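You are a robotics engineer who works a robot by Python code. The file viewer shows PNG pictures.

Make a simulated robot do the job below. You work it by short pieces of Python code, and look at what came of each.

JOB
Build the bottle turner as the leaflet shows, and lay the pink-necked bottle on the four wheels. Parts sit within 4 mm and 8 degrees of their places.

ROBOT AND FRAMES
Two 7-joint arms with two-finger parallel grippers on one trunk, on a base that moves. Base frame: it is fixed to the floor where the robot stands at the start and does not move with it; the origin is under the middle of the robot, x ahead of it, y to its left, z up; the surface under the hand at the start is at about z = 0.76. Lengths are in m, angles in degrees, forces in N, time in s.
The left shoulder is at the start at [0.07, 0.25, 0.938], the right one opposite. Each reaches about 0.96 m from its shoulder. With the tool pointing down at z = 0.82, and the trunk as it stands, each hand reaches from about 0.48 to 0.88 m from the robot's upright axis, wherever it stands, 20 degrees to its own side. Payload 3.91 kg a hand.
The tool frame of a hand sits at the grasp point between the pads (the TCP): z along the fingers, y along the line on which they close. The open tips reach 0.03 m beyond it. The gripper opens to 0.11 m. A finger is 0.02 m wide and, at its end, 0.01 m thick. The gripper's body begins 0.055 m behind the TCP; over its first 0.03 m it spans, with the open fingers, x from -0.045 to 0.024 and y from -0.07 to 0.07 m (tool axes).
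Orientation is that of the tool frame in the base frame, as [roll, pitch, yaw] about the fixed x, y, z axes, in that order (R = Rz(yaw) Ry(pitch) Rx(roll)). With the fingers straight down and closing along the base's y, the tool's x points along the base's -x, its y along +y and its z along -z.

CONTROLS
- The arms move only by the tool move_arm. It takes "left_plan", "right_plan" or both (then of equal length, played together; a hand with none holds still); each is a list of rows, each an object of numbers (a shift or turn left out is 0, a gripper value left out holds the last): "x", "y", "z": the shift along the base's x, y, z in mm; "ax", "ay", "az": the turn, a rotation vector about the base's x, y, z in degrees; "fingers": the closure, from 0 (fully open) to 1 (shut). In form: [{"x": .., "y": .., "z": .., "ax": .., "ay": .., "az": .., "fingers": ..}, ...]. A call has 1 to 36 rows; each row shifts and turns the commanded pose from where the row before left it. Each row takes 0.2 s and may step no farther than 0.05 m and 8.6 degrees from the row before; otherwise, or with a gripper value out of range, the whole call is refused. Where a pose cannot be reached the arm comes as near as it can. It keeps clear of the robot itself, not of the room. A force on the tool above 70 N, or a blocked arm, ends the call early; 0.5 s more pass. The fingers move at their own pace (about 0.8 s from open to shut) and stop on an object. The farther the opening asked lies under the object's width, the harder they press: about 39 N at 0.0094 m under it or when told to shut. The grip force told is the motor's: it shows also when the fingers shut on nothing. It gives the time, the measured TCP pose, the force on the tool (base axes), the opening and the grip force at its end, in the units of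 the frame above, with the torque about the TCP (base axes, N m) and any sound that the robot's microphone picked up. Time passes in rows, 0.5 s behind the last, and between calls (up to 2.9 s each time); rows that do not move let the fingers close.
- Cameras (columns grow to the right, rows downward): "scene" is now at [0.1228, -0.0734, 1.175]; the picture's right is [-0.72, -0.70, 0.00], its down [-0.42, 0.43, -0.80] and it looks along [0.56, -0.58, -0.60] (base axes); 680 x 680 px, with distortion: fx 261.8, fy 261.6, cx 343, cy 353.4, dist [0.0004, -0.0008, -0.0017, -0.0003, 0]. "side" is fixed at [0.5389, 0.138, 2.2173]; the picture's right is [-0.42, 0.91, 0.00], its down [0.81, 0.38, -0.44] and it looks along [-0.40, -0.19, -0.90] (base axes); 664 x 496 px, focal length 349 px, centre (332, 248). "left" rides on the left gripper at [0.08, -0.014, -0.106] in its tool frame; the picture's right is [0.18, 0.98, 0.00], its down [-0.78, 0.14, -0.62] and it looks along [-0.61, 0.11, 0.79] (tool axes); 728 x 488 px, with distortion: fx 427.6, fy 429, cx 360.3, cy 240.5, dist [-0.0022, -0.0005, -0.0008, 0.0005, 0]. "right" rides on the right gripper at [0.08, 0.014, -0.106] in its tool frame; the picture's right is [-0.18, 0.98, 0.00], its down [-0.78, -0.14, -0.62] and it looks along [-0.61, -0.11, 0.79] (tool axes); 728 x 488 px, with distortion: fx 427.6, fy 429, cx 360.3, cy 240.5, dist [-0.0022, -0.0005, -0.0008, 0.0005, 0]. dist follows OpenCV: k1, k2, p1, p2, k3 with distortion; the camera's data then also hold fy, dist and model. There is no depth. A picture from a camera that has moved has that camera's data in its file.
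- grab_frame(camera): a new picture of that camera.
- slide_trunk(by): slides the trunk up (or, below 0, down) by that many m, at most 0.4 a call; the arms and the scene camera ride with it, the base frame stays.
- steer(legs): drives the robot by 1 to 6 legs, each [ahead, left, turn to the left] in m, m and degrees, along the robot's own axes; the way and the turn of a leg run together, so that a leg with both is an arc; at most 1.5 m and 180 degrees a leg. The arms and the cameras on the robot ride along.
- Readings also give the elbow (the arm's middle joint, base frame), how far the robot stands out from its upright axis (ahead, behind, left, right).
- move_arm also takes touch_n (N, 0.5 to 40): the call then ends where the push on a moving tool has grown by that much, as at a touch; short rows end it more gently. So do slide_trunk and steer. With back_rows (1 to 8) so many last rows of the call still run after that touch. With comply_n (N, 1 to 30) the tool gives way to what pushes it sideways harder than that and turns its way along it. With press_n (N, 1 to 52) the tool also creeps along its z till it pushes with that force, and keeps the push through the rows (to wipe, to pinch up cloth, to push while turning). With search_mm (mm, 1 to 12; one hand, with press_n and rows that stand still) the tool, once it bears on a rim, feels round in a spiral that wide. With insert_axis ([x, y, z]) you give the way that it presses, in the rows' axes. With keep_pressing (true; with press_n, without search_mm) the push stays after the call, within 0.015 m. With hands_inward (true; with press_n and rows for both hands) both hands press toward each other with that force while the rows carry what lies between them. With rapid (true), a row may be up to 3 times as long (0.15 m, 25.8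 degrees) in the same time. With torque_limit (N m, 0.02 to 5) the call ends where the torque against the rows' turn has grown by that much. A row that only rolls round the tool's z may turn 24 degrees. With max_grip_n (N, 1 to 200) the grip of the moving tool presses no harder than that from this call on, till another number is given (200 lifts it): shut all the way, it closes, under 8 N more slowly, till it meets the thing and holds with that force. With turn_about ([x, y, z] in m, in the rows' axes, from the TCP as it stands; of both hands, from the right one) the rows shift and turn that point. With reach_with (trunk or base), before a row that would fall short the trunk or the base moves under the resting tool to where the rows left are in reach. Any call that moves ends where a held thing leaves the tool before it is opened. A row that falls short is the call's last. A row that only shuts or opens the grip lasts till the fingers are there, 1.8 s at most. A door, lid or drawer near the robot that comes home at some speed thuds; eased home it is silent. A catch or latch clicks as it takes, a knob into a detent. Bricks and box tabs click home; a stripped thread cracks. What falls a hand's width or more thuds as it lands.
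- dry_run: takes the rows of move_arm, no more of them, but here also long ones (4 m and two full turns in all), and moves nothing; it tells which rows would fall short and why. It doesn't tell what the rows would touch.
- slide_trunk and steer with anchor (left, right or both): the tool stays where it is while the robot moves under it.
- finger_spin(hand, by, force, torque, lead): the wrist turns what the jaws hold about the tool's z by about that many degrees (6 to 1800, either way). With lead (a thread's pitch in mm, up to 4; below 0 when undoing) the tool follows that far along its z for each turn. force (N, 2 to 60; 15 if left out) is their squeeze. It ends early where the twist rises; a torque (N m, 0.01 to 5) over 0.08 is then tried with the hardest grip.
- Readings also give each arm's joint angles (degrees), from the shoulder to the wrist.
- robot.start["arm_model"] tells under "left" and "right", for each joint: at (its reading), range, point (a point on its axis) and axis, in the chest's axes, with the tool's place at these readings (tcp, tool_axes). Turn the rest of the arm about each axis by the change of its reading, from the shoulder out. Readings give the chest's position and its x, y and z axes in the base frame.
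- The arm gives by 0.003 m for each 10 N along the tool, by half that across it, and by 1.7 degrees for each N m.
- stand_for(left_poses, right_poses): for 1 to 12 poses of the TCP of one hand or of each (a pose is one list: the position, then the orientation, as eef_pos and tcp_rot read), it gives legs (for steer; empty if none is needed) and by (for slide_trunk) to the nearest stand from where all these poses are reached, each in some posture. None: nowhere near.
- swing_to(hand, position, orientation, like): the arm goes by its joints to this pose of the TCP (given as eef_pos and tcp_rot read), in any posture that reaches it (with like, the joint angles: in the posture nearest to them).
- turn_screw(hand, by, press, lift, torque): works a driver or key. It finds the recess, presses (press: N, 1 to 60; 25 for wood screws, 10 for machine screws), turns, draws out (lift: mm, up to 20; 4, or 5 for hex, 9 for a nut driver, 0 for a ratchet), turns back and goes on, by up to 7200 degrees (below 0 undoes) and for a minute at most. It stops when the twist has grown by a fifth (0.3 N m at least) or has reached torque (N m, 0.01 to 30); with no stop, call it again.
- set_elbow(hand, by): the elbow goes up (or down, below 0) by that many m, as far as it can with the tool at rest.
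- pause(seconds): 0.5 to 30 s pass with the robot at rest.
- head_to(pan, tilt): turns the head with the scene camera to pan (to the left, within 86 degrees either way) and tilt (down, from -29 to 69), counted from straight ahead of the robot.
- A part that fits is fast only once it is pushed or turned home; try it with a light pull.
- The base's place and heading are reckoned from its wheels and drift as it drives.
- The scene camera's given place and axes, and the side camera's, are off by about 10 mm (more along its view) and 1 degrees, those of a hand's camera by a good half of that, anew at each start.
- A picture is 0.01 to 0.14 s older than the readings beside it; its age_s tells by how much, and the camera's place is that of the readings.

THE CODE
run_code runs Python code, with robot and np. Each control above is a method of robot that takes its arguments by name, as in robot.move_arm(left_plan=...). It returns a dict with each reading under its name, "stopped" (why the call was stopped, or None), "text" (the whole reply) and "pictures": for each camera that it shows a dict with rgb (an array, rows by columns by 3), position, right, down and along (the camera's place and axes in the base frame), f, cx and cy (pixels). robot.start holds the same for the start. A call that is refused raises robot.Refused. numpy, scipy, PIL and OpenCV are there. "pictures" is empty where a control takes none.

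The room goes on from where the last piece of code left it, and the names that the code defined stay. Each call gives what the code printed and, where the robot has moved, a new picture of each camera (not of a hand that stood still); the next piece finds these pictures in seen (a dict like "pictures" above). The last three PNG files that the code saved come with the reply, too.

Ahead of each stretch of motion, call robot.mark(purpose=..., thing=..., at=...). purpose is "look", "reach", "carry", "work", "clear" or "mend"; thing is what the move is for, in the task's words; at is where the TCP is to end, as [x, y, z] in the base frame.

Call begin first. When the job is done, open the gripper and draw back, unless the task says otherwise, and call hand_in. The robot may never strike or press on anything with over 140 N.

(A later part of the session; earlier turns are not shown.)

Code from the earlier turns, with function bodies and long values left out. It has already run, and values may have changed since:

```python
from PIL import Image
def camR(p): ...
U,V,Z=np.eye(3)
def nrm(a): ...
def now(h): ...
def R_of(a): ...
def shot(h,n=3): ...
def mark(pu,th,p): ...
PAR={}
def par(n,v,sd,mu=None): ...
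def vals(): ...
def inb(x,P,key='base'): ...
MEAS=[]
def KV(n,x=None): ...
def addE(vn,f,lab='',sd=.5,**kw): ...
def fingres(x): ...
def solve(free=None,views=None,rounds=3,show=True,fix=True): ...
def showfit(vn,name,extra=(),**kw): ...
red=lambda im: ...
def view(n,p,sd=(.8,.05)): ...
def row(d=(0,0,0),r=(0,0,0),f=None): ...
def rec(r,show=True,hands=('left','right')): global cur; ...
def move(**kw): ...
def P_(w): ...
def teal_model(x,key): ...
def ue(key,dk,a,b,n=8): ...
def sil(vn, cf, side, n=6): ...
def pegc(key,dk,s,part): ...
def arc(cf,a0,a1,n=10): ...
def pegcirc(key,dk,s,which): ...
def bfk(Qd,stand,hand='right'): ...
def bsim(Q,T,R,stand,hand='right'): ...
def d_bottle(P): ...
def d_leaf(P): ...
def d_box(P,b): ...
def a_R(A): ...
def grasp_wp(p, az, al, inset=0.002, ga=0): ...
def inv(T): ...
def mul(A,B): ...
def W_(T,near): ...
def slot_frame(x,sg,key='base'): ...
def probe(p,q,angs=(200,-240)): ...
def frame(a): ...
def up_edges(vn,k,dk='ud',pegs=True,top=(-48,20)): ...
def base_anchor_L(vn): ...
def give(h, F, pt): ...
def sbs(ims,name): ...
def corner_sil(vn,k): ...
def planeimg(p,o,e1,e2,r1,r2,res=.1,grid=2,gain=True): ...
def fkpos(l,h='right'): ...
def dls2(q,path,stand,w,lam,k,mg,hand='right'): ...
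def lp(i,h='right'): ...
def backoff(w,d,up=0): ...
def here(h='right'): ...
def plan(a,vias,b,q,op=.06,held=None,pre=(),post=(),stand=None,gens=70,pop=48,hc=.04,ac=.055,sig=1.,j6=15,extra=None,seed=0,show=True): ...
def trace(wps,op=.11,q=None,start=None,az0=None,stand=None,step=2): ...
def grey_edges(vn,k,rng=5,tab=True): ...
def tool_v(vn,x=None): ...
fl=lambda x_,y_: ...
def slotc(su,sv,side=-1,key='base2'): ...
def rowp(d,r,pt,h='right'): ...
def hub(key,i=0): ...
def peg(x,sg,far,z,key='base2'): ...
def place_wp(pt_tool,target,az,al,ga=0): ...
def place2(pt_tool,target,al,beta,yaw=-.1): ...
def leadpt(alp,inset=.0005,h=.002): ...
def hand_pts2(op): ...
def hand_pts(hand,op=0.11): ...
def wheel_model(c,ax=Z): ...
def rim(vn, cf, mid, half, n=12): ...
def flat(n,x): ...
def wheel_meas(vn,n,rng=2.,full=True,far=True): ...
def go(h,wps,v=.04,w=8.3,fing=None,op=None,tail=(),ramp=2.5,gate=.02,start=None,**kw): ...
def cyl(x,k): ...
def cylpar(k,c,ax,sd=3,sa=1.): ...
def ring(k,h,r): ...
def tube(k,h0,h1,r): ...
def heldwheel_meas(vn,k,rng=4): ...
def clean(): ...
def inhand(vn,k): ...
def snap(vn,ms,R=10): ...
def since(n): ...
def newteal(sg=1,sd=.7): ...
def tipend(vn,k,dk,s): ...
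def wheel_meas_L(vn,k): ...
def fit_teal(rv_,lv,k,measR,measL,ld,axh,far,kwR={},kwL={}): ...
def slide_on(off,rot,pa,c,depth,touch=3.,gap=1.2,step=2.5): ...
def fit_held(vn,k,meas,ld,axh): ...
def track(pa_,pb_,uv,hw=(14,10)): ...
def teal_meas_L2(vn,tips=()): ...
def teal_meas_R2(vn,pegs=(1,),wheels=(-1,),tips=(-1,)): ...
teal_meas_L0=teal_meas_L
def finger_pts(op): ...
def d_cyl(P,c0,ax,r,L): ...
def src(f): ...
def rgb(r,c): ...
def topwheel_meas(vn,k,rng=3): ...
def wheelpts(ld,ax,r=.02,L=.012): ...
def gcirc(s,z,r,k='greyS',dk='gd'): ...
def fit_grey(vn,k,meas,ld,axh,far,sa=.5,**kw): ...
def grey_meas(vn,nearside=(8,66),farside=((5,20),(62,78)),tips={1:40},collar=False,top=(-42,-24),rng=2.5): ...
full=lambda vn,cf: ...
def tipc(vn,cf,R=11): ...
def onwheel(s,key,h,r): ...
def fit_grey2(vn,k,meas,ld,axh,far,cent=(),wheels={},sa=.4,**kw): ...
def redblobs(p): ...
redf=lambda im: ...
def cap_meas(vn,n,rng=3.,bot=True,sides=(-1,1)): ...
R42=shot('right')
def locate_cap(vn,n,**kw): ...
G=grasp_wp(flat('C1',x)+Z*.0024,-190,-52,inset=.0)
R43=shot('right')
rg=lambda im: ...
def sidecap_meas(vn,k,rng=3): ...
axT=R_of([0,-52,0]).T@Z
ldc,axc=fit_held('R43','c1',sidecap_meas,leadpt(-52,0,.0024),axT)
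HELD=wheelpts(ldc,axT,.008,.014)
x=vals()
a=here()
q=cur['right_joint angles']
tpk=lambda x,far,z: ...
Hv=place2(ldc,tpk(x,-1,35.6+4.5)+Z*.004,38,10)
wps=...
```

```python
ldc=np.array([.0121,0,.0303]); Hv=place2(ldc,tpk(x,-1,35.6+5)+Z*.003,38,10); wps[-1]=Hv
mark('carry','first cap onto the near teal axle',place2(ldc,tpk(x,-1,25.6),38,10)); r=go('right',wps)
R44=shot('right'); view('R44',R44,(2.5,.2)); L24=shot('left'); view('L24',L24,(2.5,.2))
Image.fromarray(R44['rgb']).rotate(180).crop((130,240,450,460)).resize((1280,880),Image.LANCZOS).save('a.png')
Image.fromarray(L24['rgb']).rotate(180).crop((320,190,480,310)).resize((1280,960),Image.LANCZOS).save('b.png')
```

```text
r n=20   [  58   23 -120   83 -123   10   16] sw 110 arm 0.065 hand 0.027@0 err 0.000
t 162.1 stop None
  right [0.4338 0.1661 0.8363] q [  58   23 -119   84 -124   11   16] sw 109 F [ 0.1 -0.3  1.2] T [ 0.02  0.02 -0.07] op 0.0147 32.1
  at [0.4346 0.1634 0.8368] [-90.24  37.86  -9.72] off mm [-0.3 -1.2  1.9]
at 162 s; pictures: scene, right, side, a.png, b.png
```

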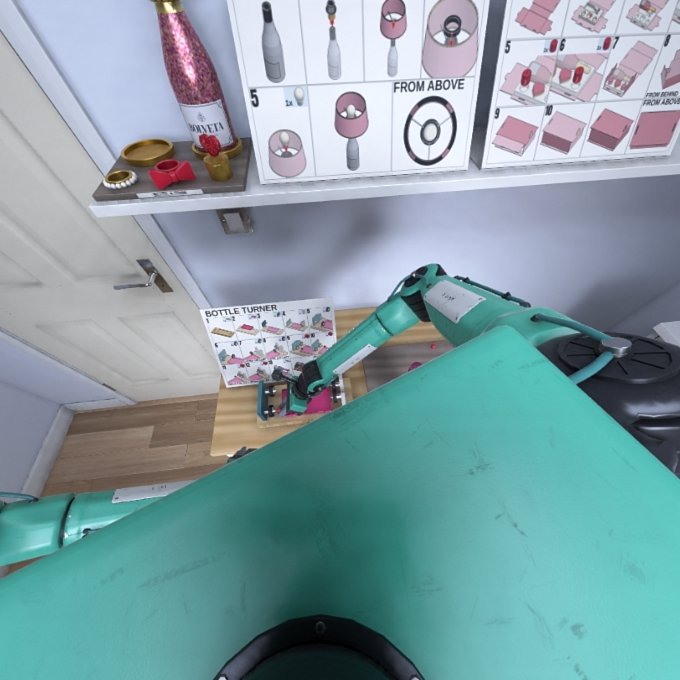

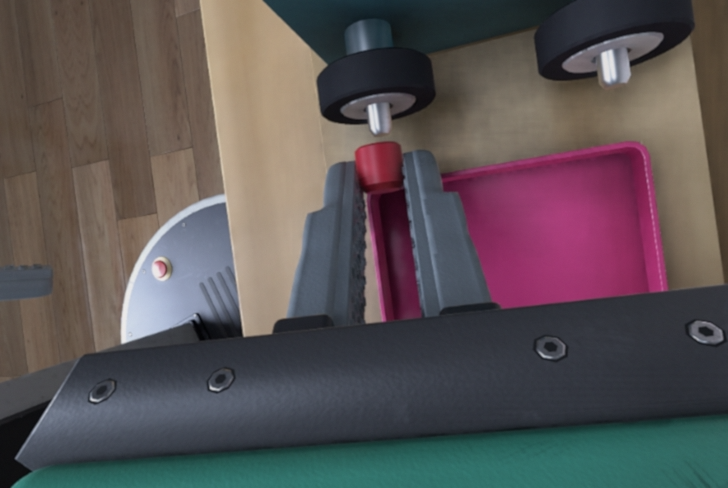

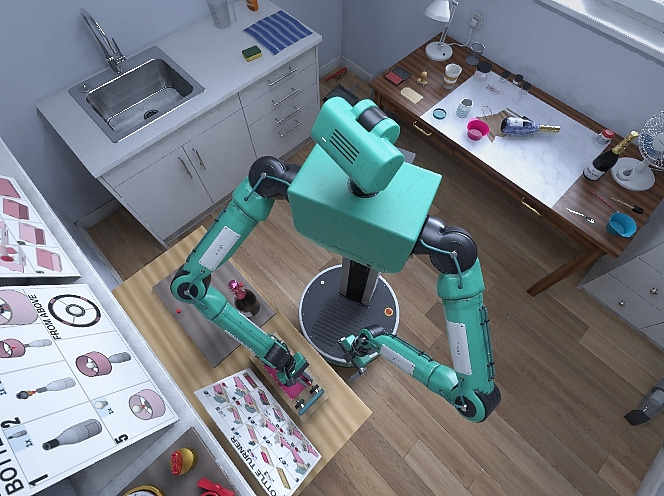

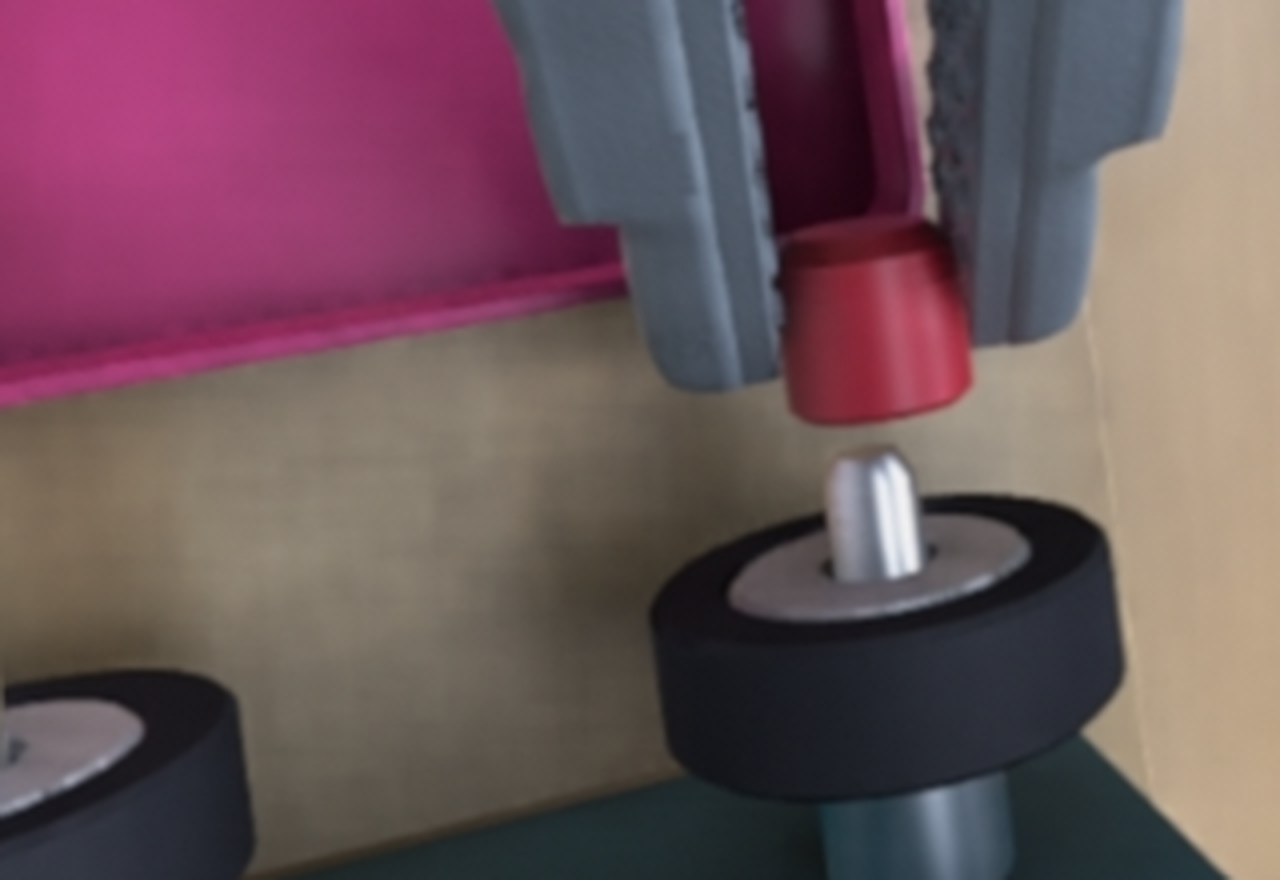

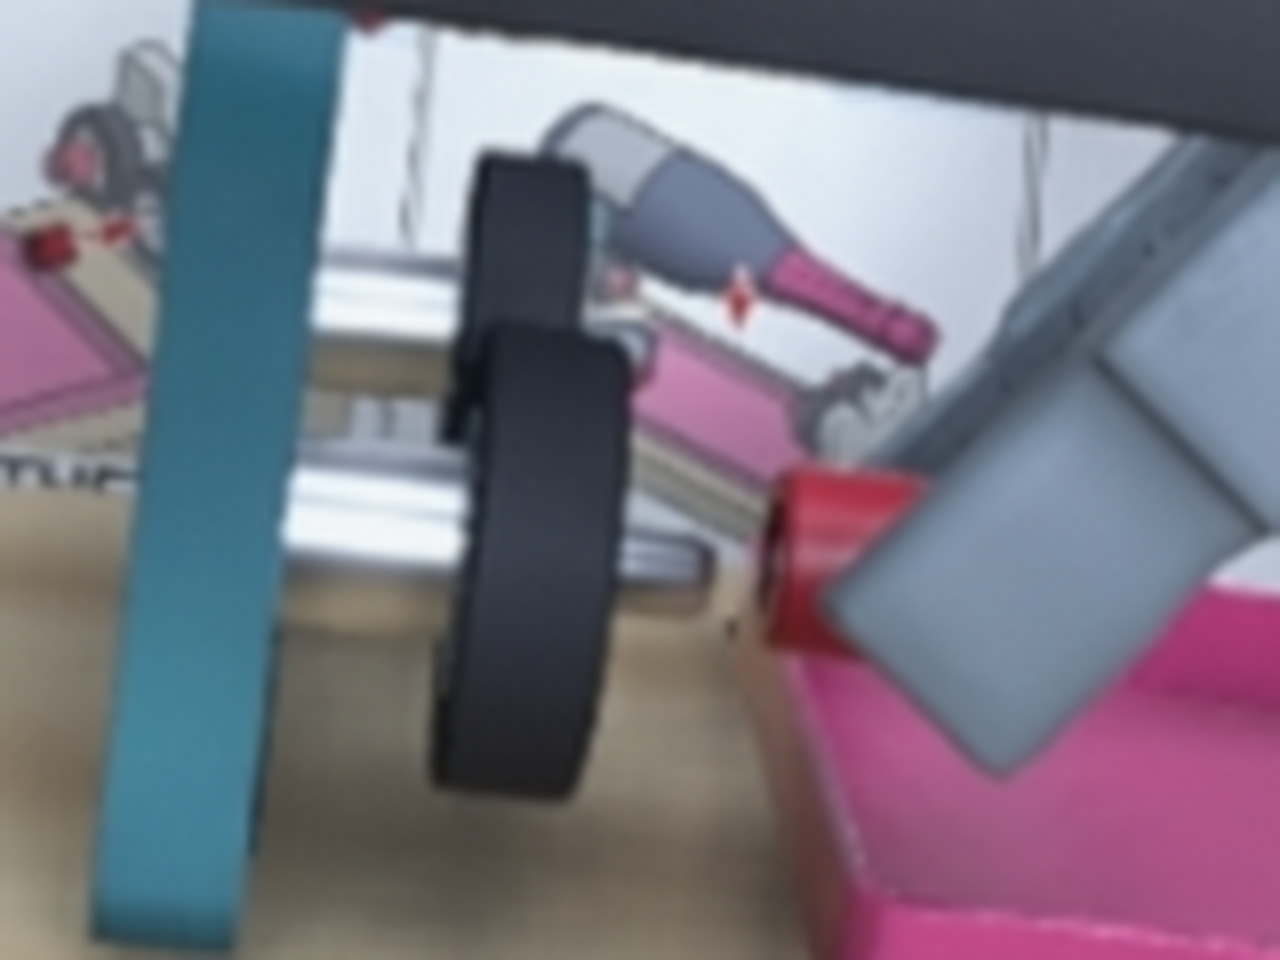

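```python
def tcyl(s,z0,z1,r,dz=0): return lambda x:(inb(x,[s*x['ud'][2],x['ud'][3]+dz,z0],'tealS'),inb(x,[s*x['ud'][2],x['ud'][3]+dz,z1],'tealS'),r*1e-3)
def tring(s,z,r,key=None,dz=0): return lambda x:(inb(x,[s*x['ud'][2],x['ud'][3]+dz,z+(x[key][0] if key else 0)],'tealS'),frame(x['tealS'])[1][:,2],r*1e-3)
def teal_R3(vn,axles=(-1,1),wheels=(-1,1),collars=(-1,)):
    n=len(MEAS)
    for s in axles:
        for e in (-1,1): addE(vn,sil(vn,tcyl(s,27.5,32.5,4),e,4),'ax',rng=1.5)
        addE(vn,tipend(vn,'tealS','ud',s),'tip',rng=2)
    for s in wheels:
        for e in (-1,1): addE(vn,sil(vn,tcyl(s,16.5,23,20,-.25),e),'ws',rng=2,sd=.5)
        addE(vn,rim(vn,tring(s,25.2,12.8,'tw%d'%s,-.25),180,165,20),'hub',rng=2,sd=.8)
    for s in collars:
        for e in (-1,1): addE(vn,sil(vn,tcyl(s,1.5,7,8),e,4),'sp',rng=1.5,sd=.8)
    return since(n)
def teal_L3(vn,tips=(-1,)):
    n=len(MEAS); k='tealS'
    for z in (0,-12): addE(vn,ue(k,'ud',lambda d,z=z:[-d[0],8,z],lambda d,z=z:[-d[0],68,z],12),'e%d'%z,rng=2,feat=red,sd=.5 if z else 1.5)
    for e in (-1,1): addE(vn,sil(vn,tcyl(-1,16.5,23,20,-.25),e),'wn',rng=1.5,sd=.3)
    x=vals(); e=1 if sil(vn,tcyl(1,16.5,23,20),1)(x)[0,2]>.816 else -1; addE(vn,sil(vn,tcyl(1,16.5,23,20,-.25),e),'wf',rng=1.5,sd=.3)
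    for s in tips: addE(vn,tipend(vn,k,'ud',s),'tip',rng=1.5,sd=1.)
    return since(n)
def cap_L(vn,k):
    n=len(MEAS); x=vals(); e=1 if sil(vn,tube(k,1,4,8),1)(x)[0,2]>cyl(x,k)[0][2] else -1
    addE(vn,sil(vn,tube(k,1.5,9,7.9),e,5),'ct',rng=2,sd=.3,feat=rg); addE(vn,sil(vn,tube(k,1,4.5,7.9),-e,5),'cb',rng=2,sd=.3); addE(vn,rim(vn,ring(k,0,7.9),180,50,6),'cl',rng=1.5,sd=1)
    return since(n)
def fit_teal3(rv_,lv,k,ld,axh,far,kwR={},kwL={},sa=.5):
    clean(); newteal()
    for s in (-1,1): par('tw%d'%s,[.3],1.5)
    PAR['v_'+rv_][0][:3]-=snap(rv_,teal_R3(rv_,**kwR)); PAR['v_'+lv][0][:3]-=snap(lv,teal_L3(lv,**kwL),5)
    T=tool_v(rv_); cylpar(k,T[0]+T[1]@ld,T[1]@axh,3,sa); sidecap_meas(rv_,k)
    d=camR(KV(lv))@snap(lv,cap_L(lv,k),6); o=KV(rv_); los=nrm(cyl(vals(),k)[0]-o['position']); d=los*(d[2]/los[2]); PAR[k][0][:3]+=d; PAR['v_'+rv_][0][:3]+=camR(o).T@d
    solve(free=['tealS',k,'v_'+rv_,'v_'+lv,'tw1','tw-1'],views=[rv_,lv],rounds=5,fix=False)
    x=vals(); c,ax=cyl(x,k); pa=frame(x['tealS'])[1][:,2]; off=(tpk(x,far,35.6)-c)*1000; rot=np.degrees(np.cross(ax,pa)); print('TIP - PART',off,'turn',rot,'peg axis',pa,inhand(rv_,k))
    showfit(rv_,'a.png',s=4,gain=.7,pad=15); showfit(lv,'b.png',s=8,gain=.8,pad=10); return off,rot,pa,c
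off,rot,pa,c=fit_teal3('R44','L24','c1',ldc,axT,-1)
```

```text
tealS [469.08 232.93 784.72  -0.25   0.01  -0.27   1.  ] +- [0.64 0.64 0.1  0.23 0.05 0.19 0.  ]
c1 [431.39 192.27 819.21  -0.62   0.     0.13] +- [0.66 0.66 0.2  0.39 0.5  0.43]
v_R44 [ 0.08  0.33  0.86  0.37 -0.03  0.06] +- 
v_L24 [-0.33 -2.22 -3.1  -0.06 -0.08 -0.22] +- 
tw1 [0.78] +- [0.13]
tw-1 [0.71] +- [0.14]
R44:ax[4] -0.3/0.3; R44:ax[0] 0.0/0.0; R44:tip[2] -0.0/0.0; R44:ax[4] 0.6/0.2; R44:ax[3] -0.4/0.2; R44:tip[2] 0.1/0.1; R44:ws[6] -0.1/0.0; R44:ws[6] 0.3/0.0; R44:hub[19] -0.2/0.5; R44:ws[3] -0.3/0.0; R44:ws[6] 0.1/0.1; R44:hub[19] -0.5/0.6; R44:sp[3] -0.1/0.1; R44:sp[4] -0.5/0.1; L24:e0[12] 0.3/0.2; L24:e-12[12] -0.0/0.2; L24:wn[6] 0.1/0.1; L24:wn[6] 0.0/0.0; L24:wf[6] -0.1/0.1; L24:tip[1] -1.5/0.0; R44:tf[8] -0.3/1.1; R44:tn[6] 0.6/0.2; R44:b[10] -1.0/0.6; R44:s[5] -0.2/1.0; R44:s[4] -0.1/0.4; L24:ct[5] -0.2/0.1; L24:cb[5] 0.1/0.1; L24:cl[6] 0.1/0.4
TIP - PART [ 1.4045  5.3665 -3.2332] turn [ 0.5133 -0.0032 -0.1877] peg axis [-0.0048 -1.      0.0043] (array([ 0.0117, -0.0004,  0.031 ]), array([-0.7773,  0.0022, -0.6291]))
at 162 s; pictures: a.png, b.png
```

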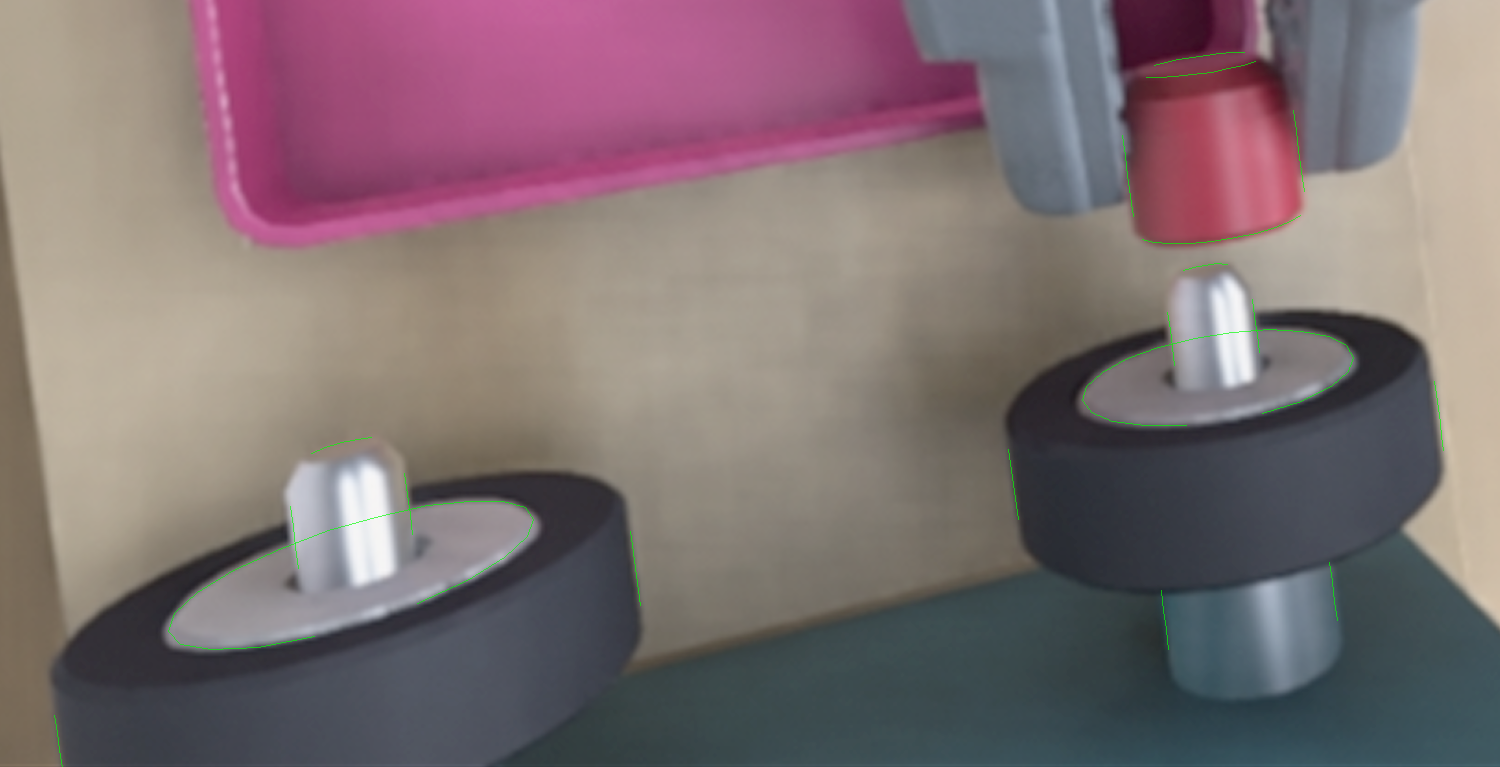

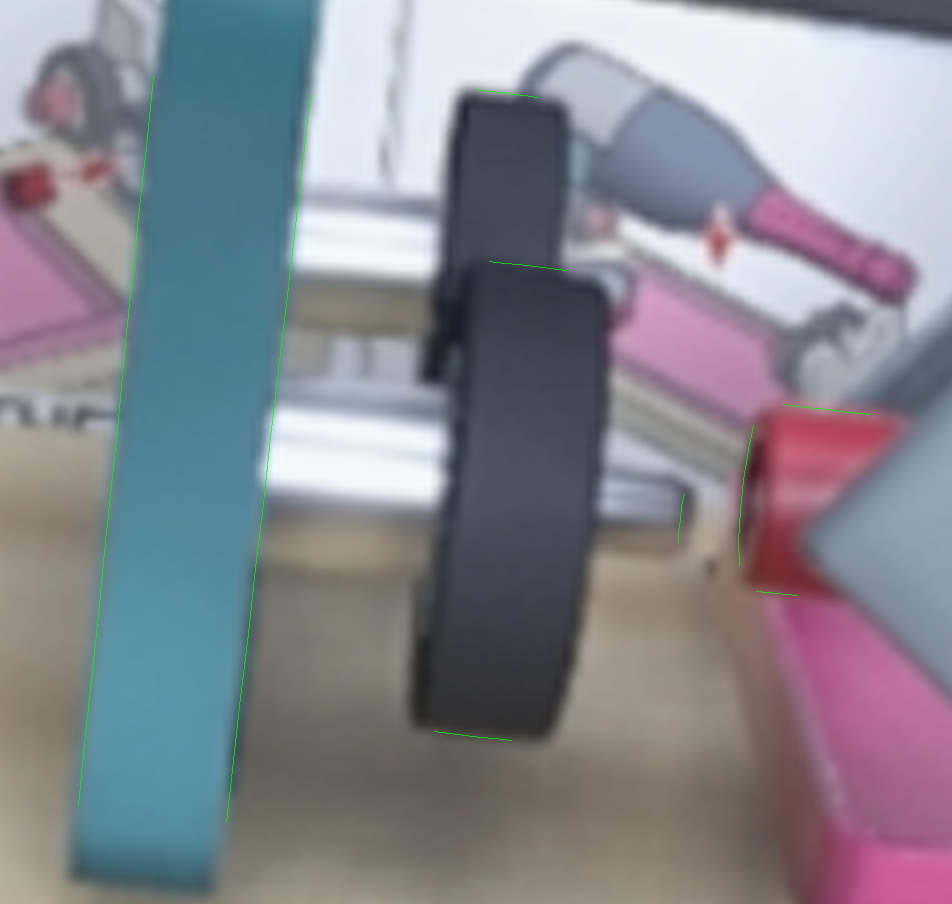

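```python
pa=nrm([-.004,-1,0]); r=slide_on(off+np.array([0,0,-.1]),rot*.5,pa,c,10.5,touch=5.,gap=1.8,step=1.8)
R45=shot('right'); view('R45',R45,(2.5,.2)); L25=shot('left'); view('L25',L25,(2.5,.2))
def two(R_,L_):
    Image.fromarray(R_['rgb']).rotate(180).crop((130,240,450,460)).resize((1280,880),Image.LANCZOS).save('a.png')
    Image.fromarray(L_['rgb']).rotate(180).crop((320,190,480,310)).resize((1280,960),Image.LANCZOS).save('b.png')
two(R45,L25); print([track(L24,L25,uv) for uv in [(303,172),(432,168),(387,182),(380,280)]])
```

```text
t 164.8 stop stopped in row 10 (right hand): the force on the tool changed by as much as was asked; the commanded pose now lies on the row's line, as far along as the tool got
  right [0.4368 0.178  0.8331] q [  59   21 -121   82 -123    9   18] sw 111 F [-0.6 -2.1  0.2] T [-0.04  0.    0.02] op 0.0147 32.3
  {'stopped in row 10 (right hand)': "the force on the tool changed by as much as was asked; the commanded pose now lies on the row's line, as far along as the tool got"}
moved [ 0.8137 13.015  -3.6507] asked [ 1.4465 15.8664 -3.3332]
[(array([ 0.8292, -0.0941]), 0.9482436579680034), (array([0.5616, 0.0145]), 0.9640347709052872), (array([0.8124, 0.1833]), 0.9747293816950272), (array([0.8686, 0.3593]), 0.8802633096982313)]
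at 165 s; pictures: scene, right, side, a.png, b.png
```

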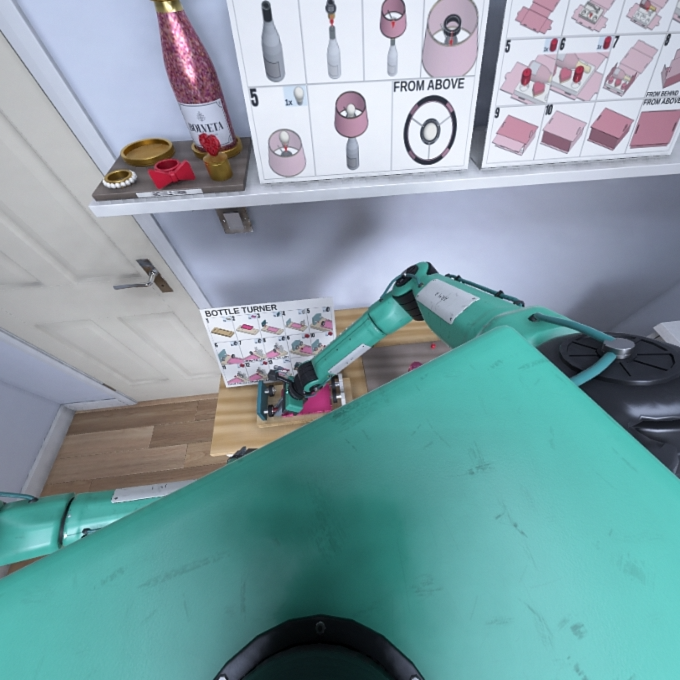

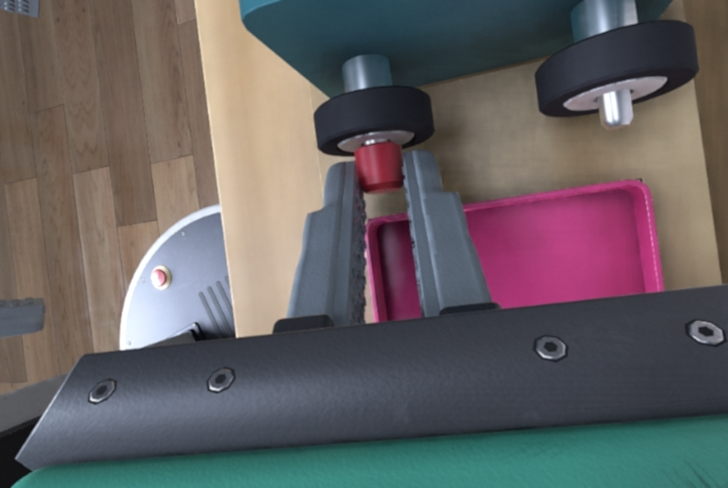

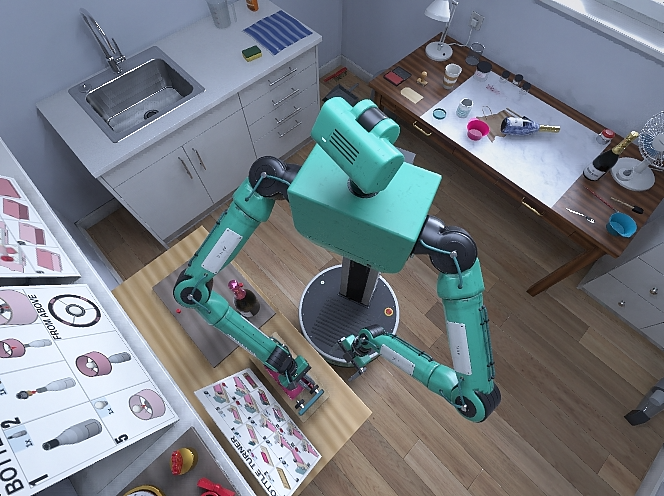

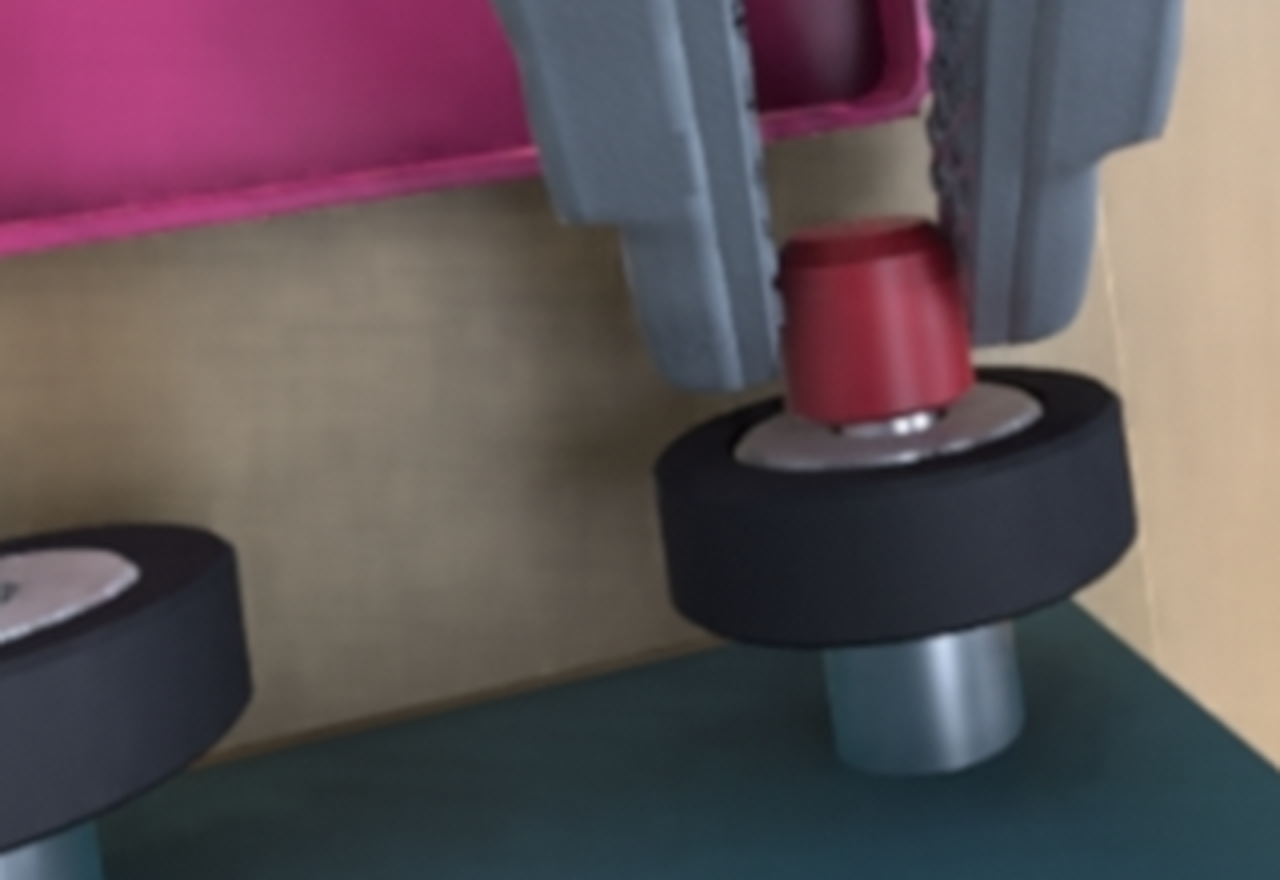

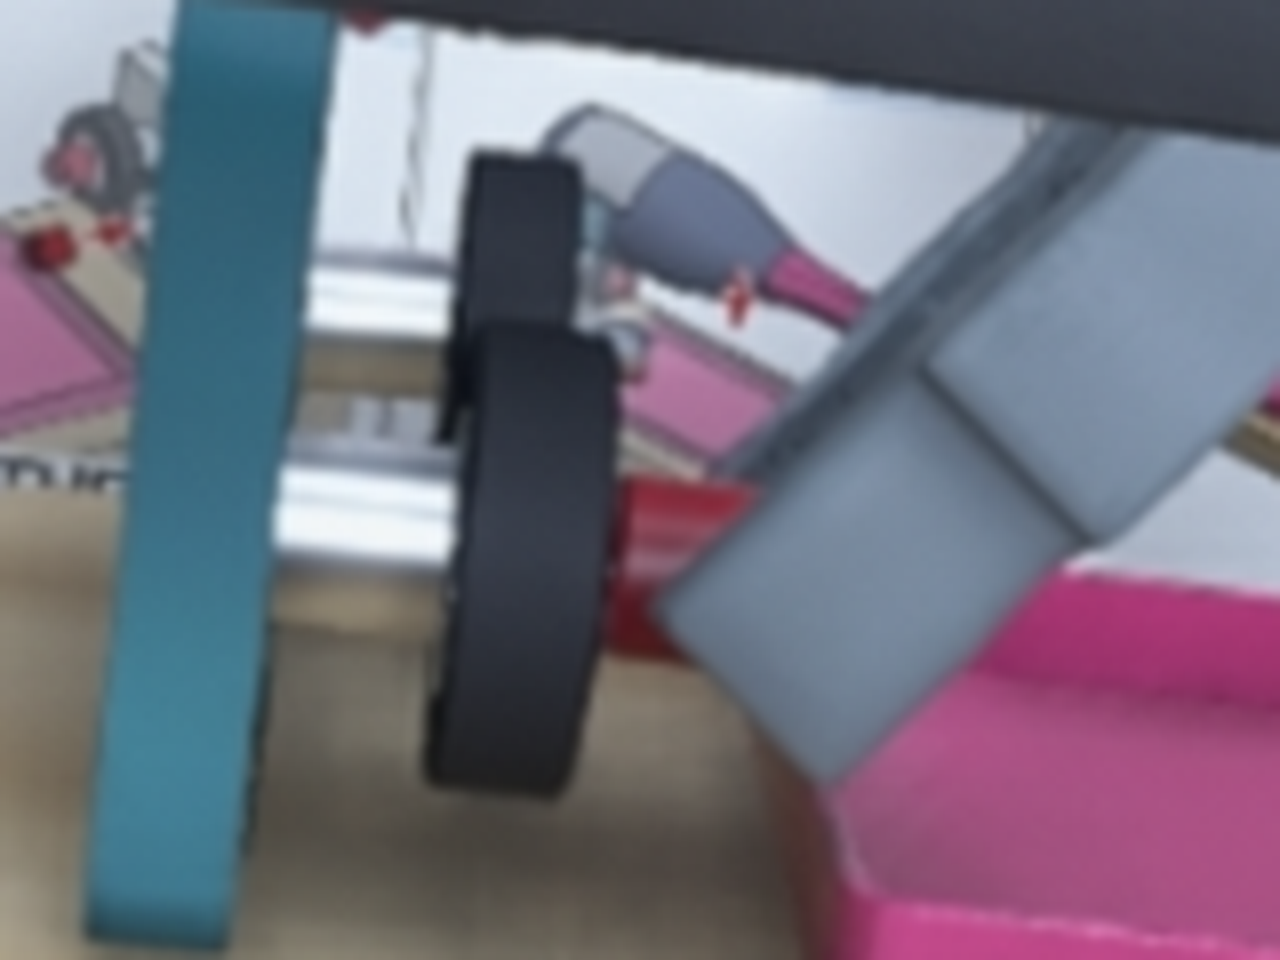

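```python
off,rot,pa_,c=fit_teal3('R45','L25','c1',np.array([.0117,-.0003,.031]),axT,-1,kwR=dict(axles=(1,),collars=(-1,1)),kwL=dict(tips=()))
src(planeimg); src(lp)
```

```text
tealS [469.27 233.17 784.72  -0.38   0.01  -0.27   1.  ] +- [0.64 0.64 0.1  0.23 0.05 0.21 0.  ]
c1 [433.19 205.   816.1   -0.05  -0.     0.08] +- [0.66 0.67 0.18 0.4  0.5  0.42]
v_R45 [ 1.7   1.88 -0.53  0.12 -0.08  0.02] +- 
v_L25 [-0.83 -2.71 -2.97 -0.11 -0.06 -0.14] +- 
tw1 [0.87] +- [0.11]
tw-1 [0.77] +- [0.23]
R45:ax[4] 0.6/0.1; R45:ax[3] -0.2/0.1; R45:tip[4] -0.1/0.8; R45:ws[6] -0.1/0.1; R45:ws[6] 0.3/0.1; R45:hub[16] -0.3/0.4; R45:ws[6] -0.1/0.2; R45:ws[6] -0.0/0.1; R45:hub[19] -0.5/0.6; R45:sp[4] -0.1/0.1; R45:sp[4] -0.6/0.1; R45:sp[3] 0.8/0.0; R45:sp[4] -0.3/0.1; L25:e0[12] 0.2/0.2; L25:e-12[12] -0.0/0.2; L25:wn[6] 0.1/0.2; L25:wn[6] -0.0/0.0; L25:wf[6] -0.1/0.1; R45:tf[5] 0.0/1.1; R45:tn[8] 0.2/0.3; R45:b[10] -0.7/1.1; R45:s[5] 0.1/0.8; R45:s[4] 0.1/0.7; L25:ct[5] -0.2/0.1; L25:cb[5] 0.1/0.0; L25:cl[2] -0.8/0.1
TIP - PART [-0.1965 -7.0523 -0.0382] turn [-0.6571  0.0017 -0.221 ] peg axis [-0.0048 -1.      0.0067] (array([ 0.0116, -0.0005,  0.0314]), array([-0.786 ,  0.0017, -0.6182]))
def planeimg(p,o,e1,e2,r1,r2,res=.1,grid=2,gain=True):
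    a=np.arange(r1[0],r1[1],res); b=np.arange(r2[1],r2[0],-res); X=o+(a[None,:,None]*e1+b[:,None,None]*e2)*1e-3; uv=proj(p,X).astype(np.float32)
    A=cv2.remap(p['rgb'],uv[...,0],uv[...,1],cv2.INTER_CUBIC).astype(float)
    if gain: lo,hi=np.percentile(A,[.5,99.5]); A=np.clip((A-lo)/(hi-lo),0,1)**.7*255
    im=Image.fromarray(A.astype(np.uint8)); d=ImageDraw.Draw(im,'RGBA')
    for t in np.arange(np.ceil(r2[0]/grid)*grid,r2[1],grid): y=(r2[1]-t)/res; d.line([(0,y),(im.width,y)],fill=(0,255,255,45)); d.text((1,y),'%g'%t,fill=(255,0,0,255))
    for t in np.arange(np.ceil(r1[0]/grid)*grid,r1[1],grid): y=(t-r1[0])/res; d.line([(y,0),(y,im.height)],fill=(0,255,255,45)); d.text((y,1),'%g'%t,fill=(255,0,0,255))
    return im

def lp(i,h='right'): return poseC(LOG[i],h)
at 165 s; pictures: a.png, b.png
```

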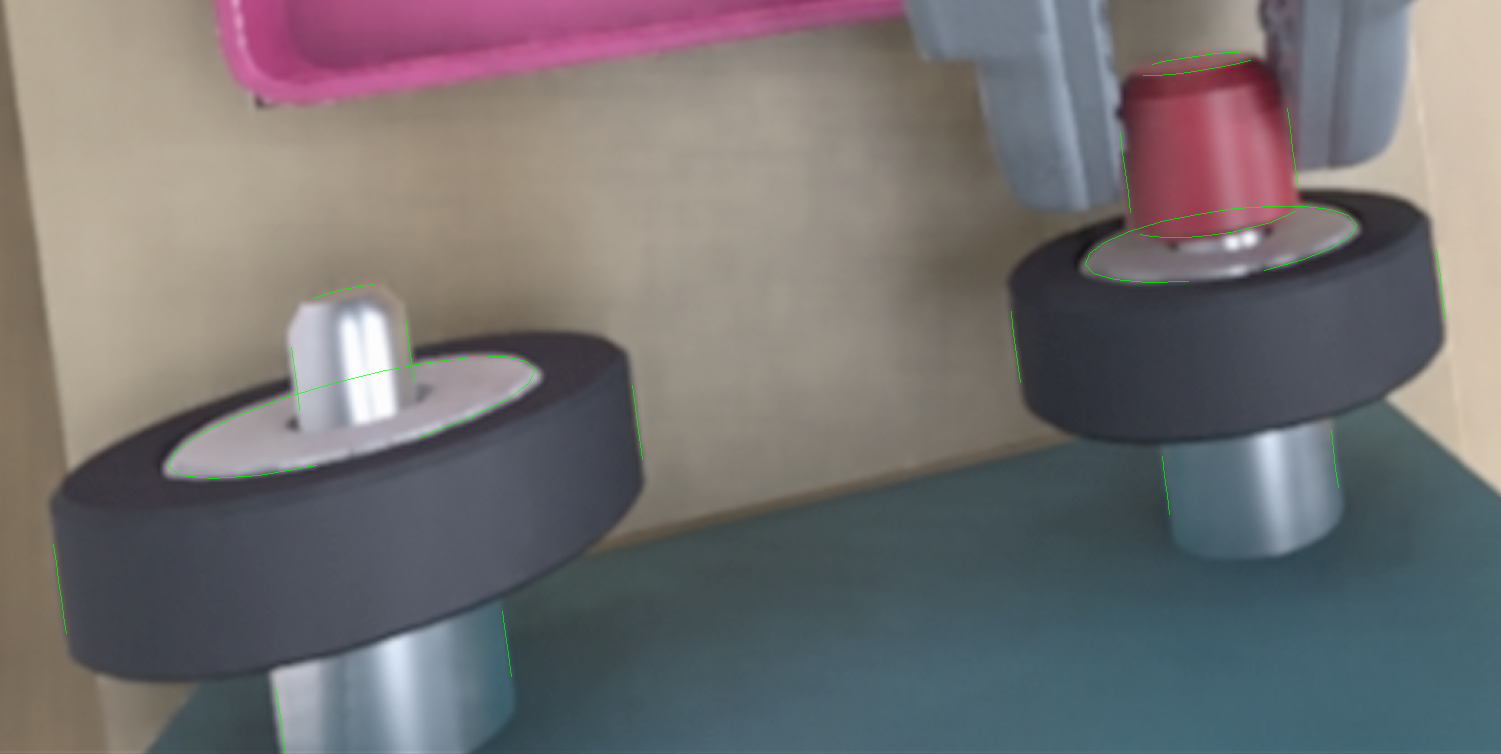

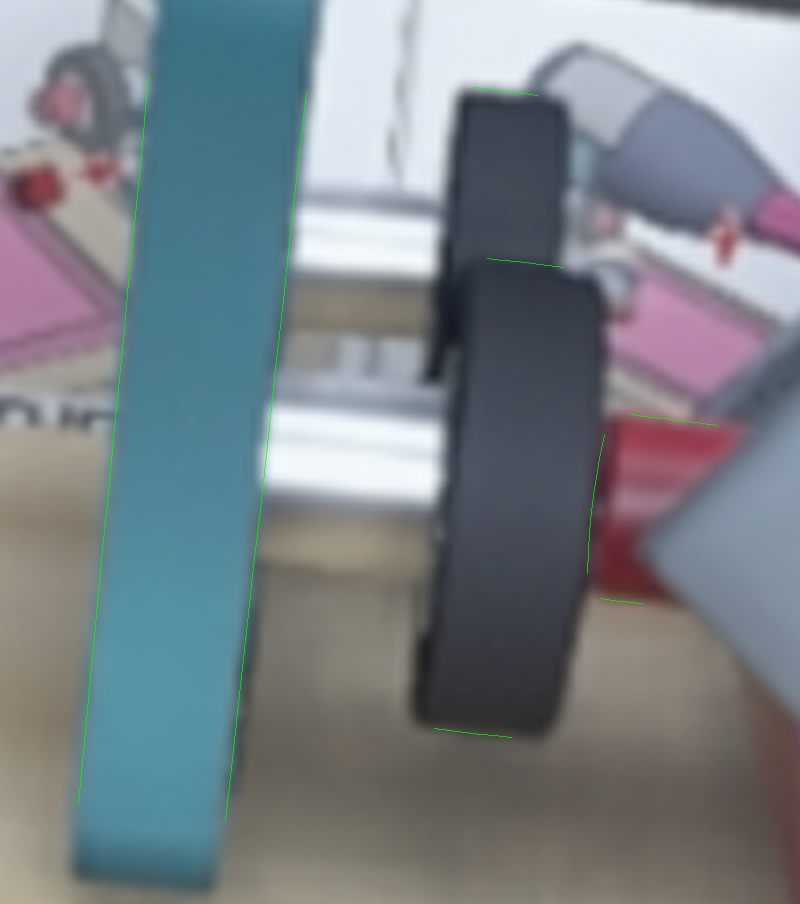

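```python
mark('work','press the first cap home',now('right')[0]+V*.002)
p0=fkpos(cur); r=move(right_plan=[row([0,1.1,0])]*4,touch_n=14.); print((fkpos(cur)-p0)*1000)
R46=shot('right'); view('R46',R46,(2.5,.2)); L26=shot('left'); view('L26',L26,(2.5,.2))
two(R46,L26); print([track(L25,L26,uv)[0] for uv in [(303,172),(432,168),(387,182),(380,280),(403,278)]])
print([track(R45,R46,uv)[0] for uv in [(375,95),(615,118),(635,190),(380,180)]])
```

```text
t 166.0 stop None
  right [0.436  0.1803 0.8336] q [  59   20 -121   81 -121    9   15] sw 111 F [-0.9 -5.7  3.3] T [0.   0.   0.04] op 0.0147 32.2
[0.1832 2.2291 0.6611]
[array([3.114 , 0.6245]), array([3.3437, 0.9409]), array([3.4973, 0.921 ]), array([ 2.2679, -1.6304]), array([0.4169, 0.0924])]
[array([0.9832, 0.7567]), array([1.4379, 1.4544]), array([1.2349, 2.4494]), array([-0.02  ,  0.0206])]
at 166 s; pictures: scene, side, a.png, b.png
```

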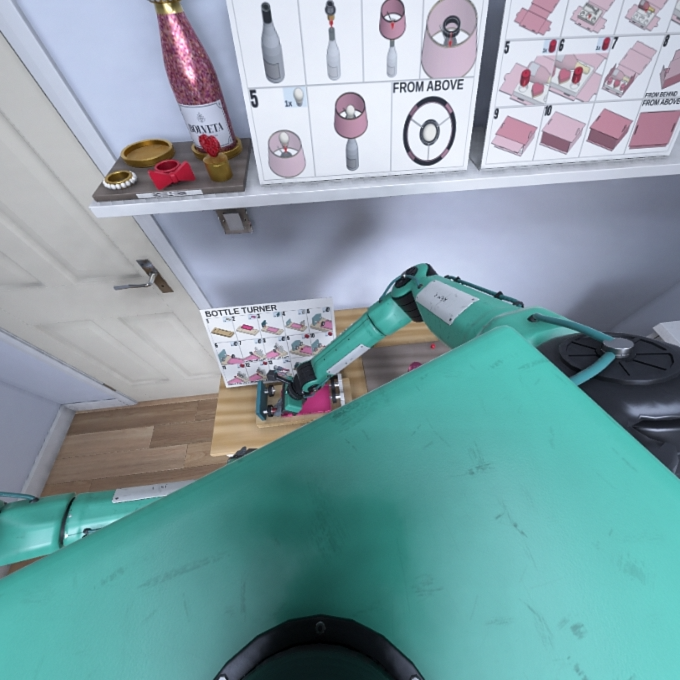

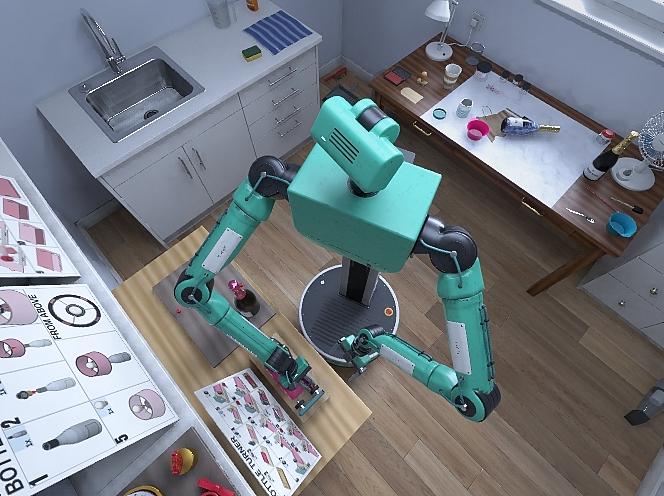

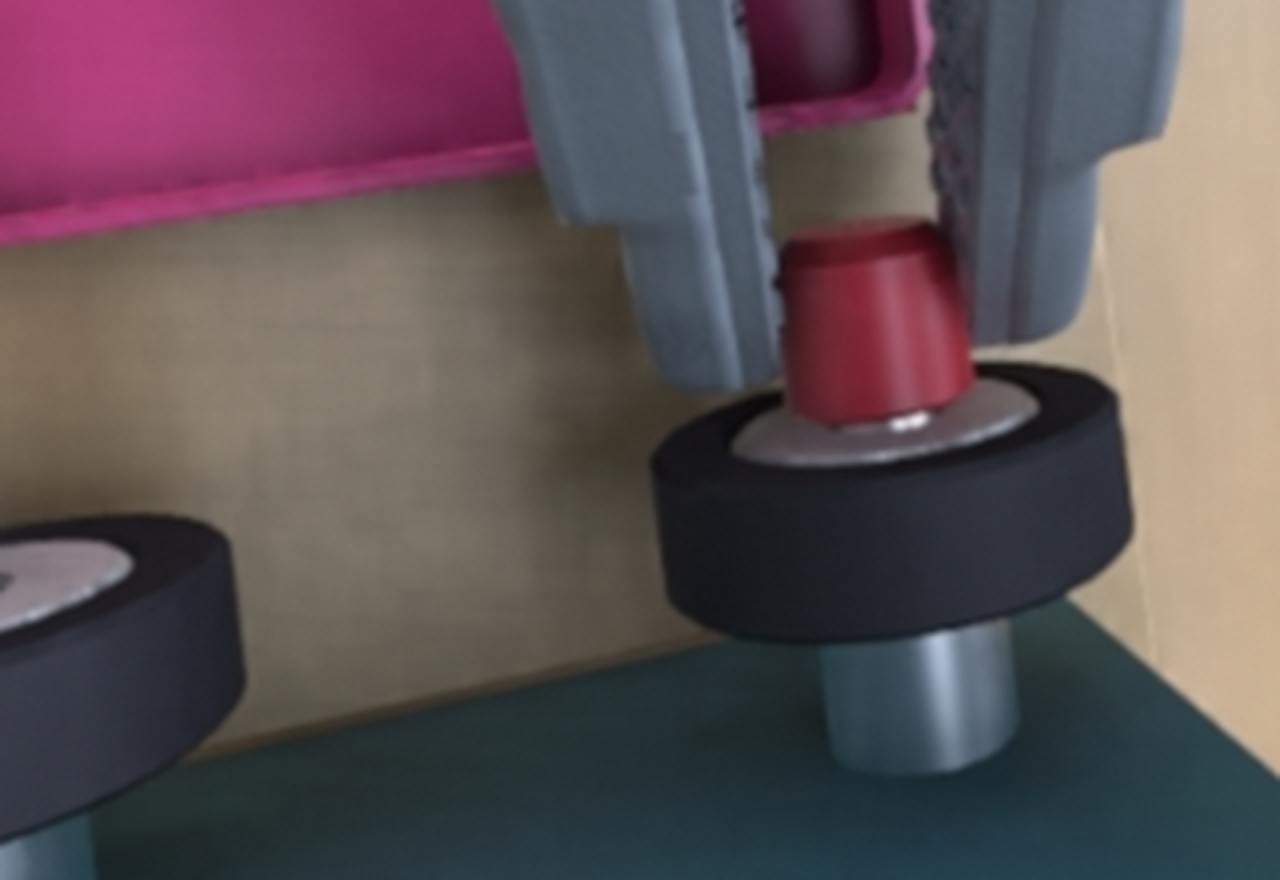

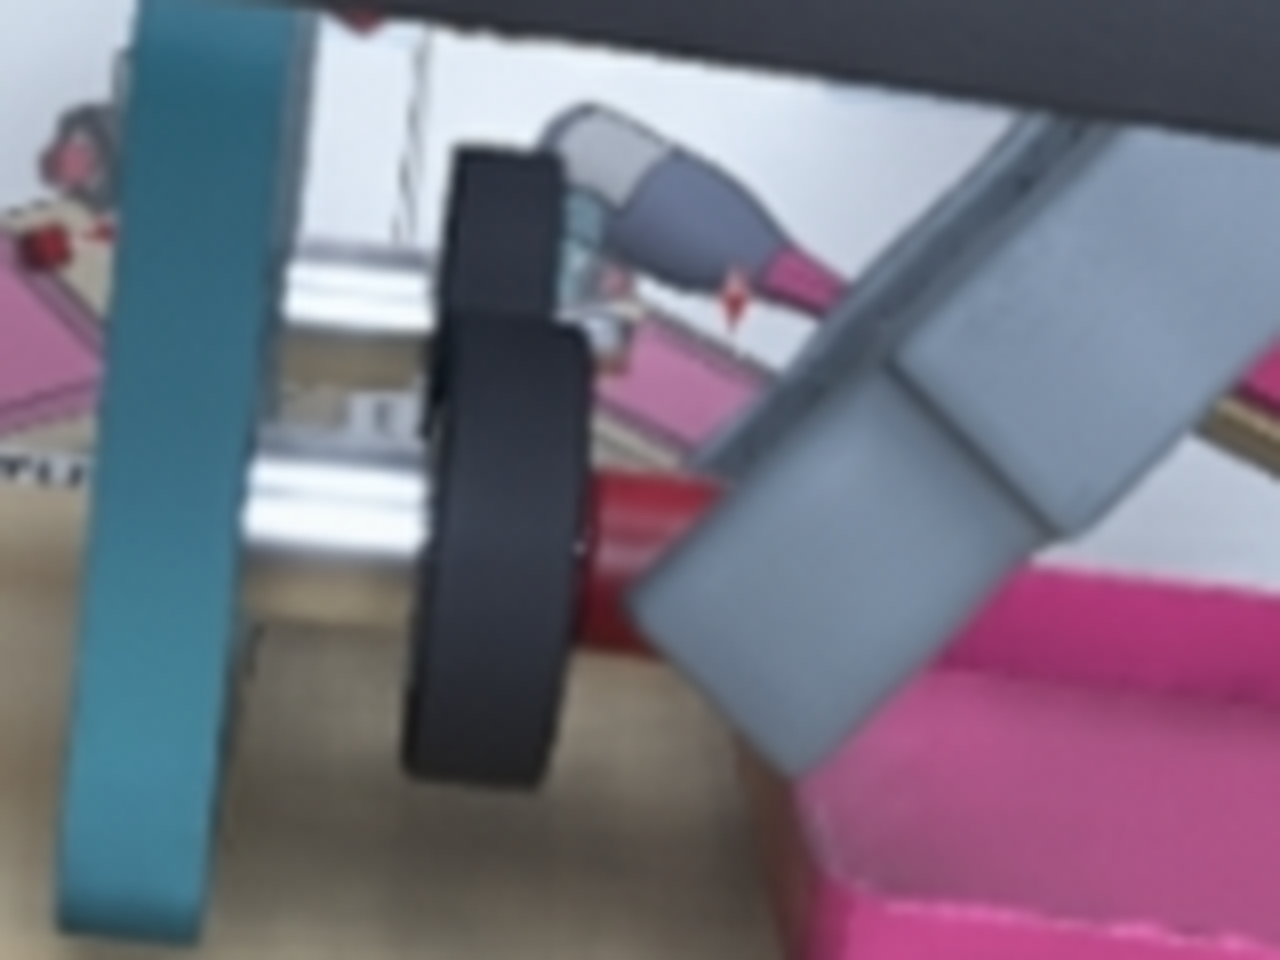

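```python
mark('work','try the first cap with a light pull',now('right')[0]-V*.003)
p0=fkpos(cur); r=move(right_plan=[row([0,-1.3,0])]*4+[row()]*2); print((fkpos(cur)-p0)*1000)
R47=shot('right'); view('R47',R47,(2.5,.2)); L27=shot('left'); view('L27',L27,(2.5,.2))
two(R47,L27); print([track(L26,L27,uv)[0] for uv in [(303,172),(432,168),(387,182),(403,278)]])
print([track(R46,R47,uv)[0] for uv in [(375,95),(615,118),(635,190),(380,180)]])
```

```text
t 167.4 stop None
  right [0.4359 0.1769 0.8332] q [  58   21 -120   82 -122   10   15] sw 110 F [0.6 0.2 0.4] T [ 0.    0.02 -0.02] op 0.0147 32.4
[-0.5817 -3.7866 -0.2114]
[array([-0.4738, -0.1675]), array([-0.6353, -0.0217]), array([-1.1397, -0.1995]), array([-0.5092, -0.03  ])]
[array([ 0.7554, -7.7102]), array([ 0.7717, -9.3374]), array([  1.2528, -10.3893]), array([-0.0429,  0.0188])]
at 167 s; pictures: scene, side, a.png, b.png
```

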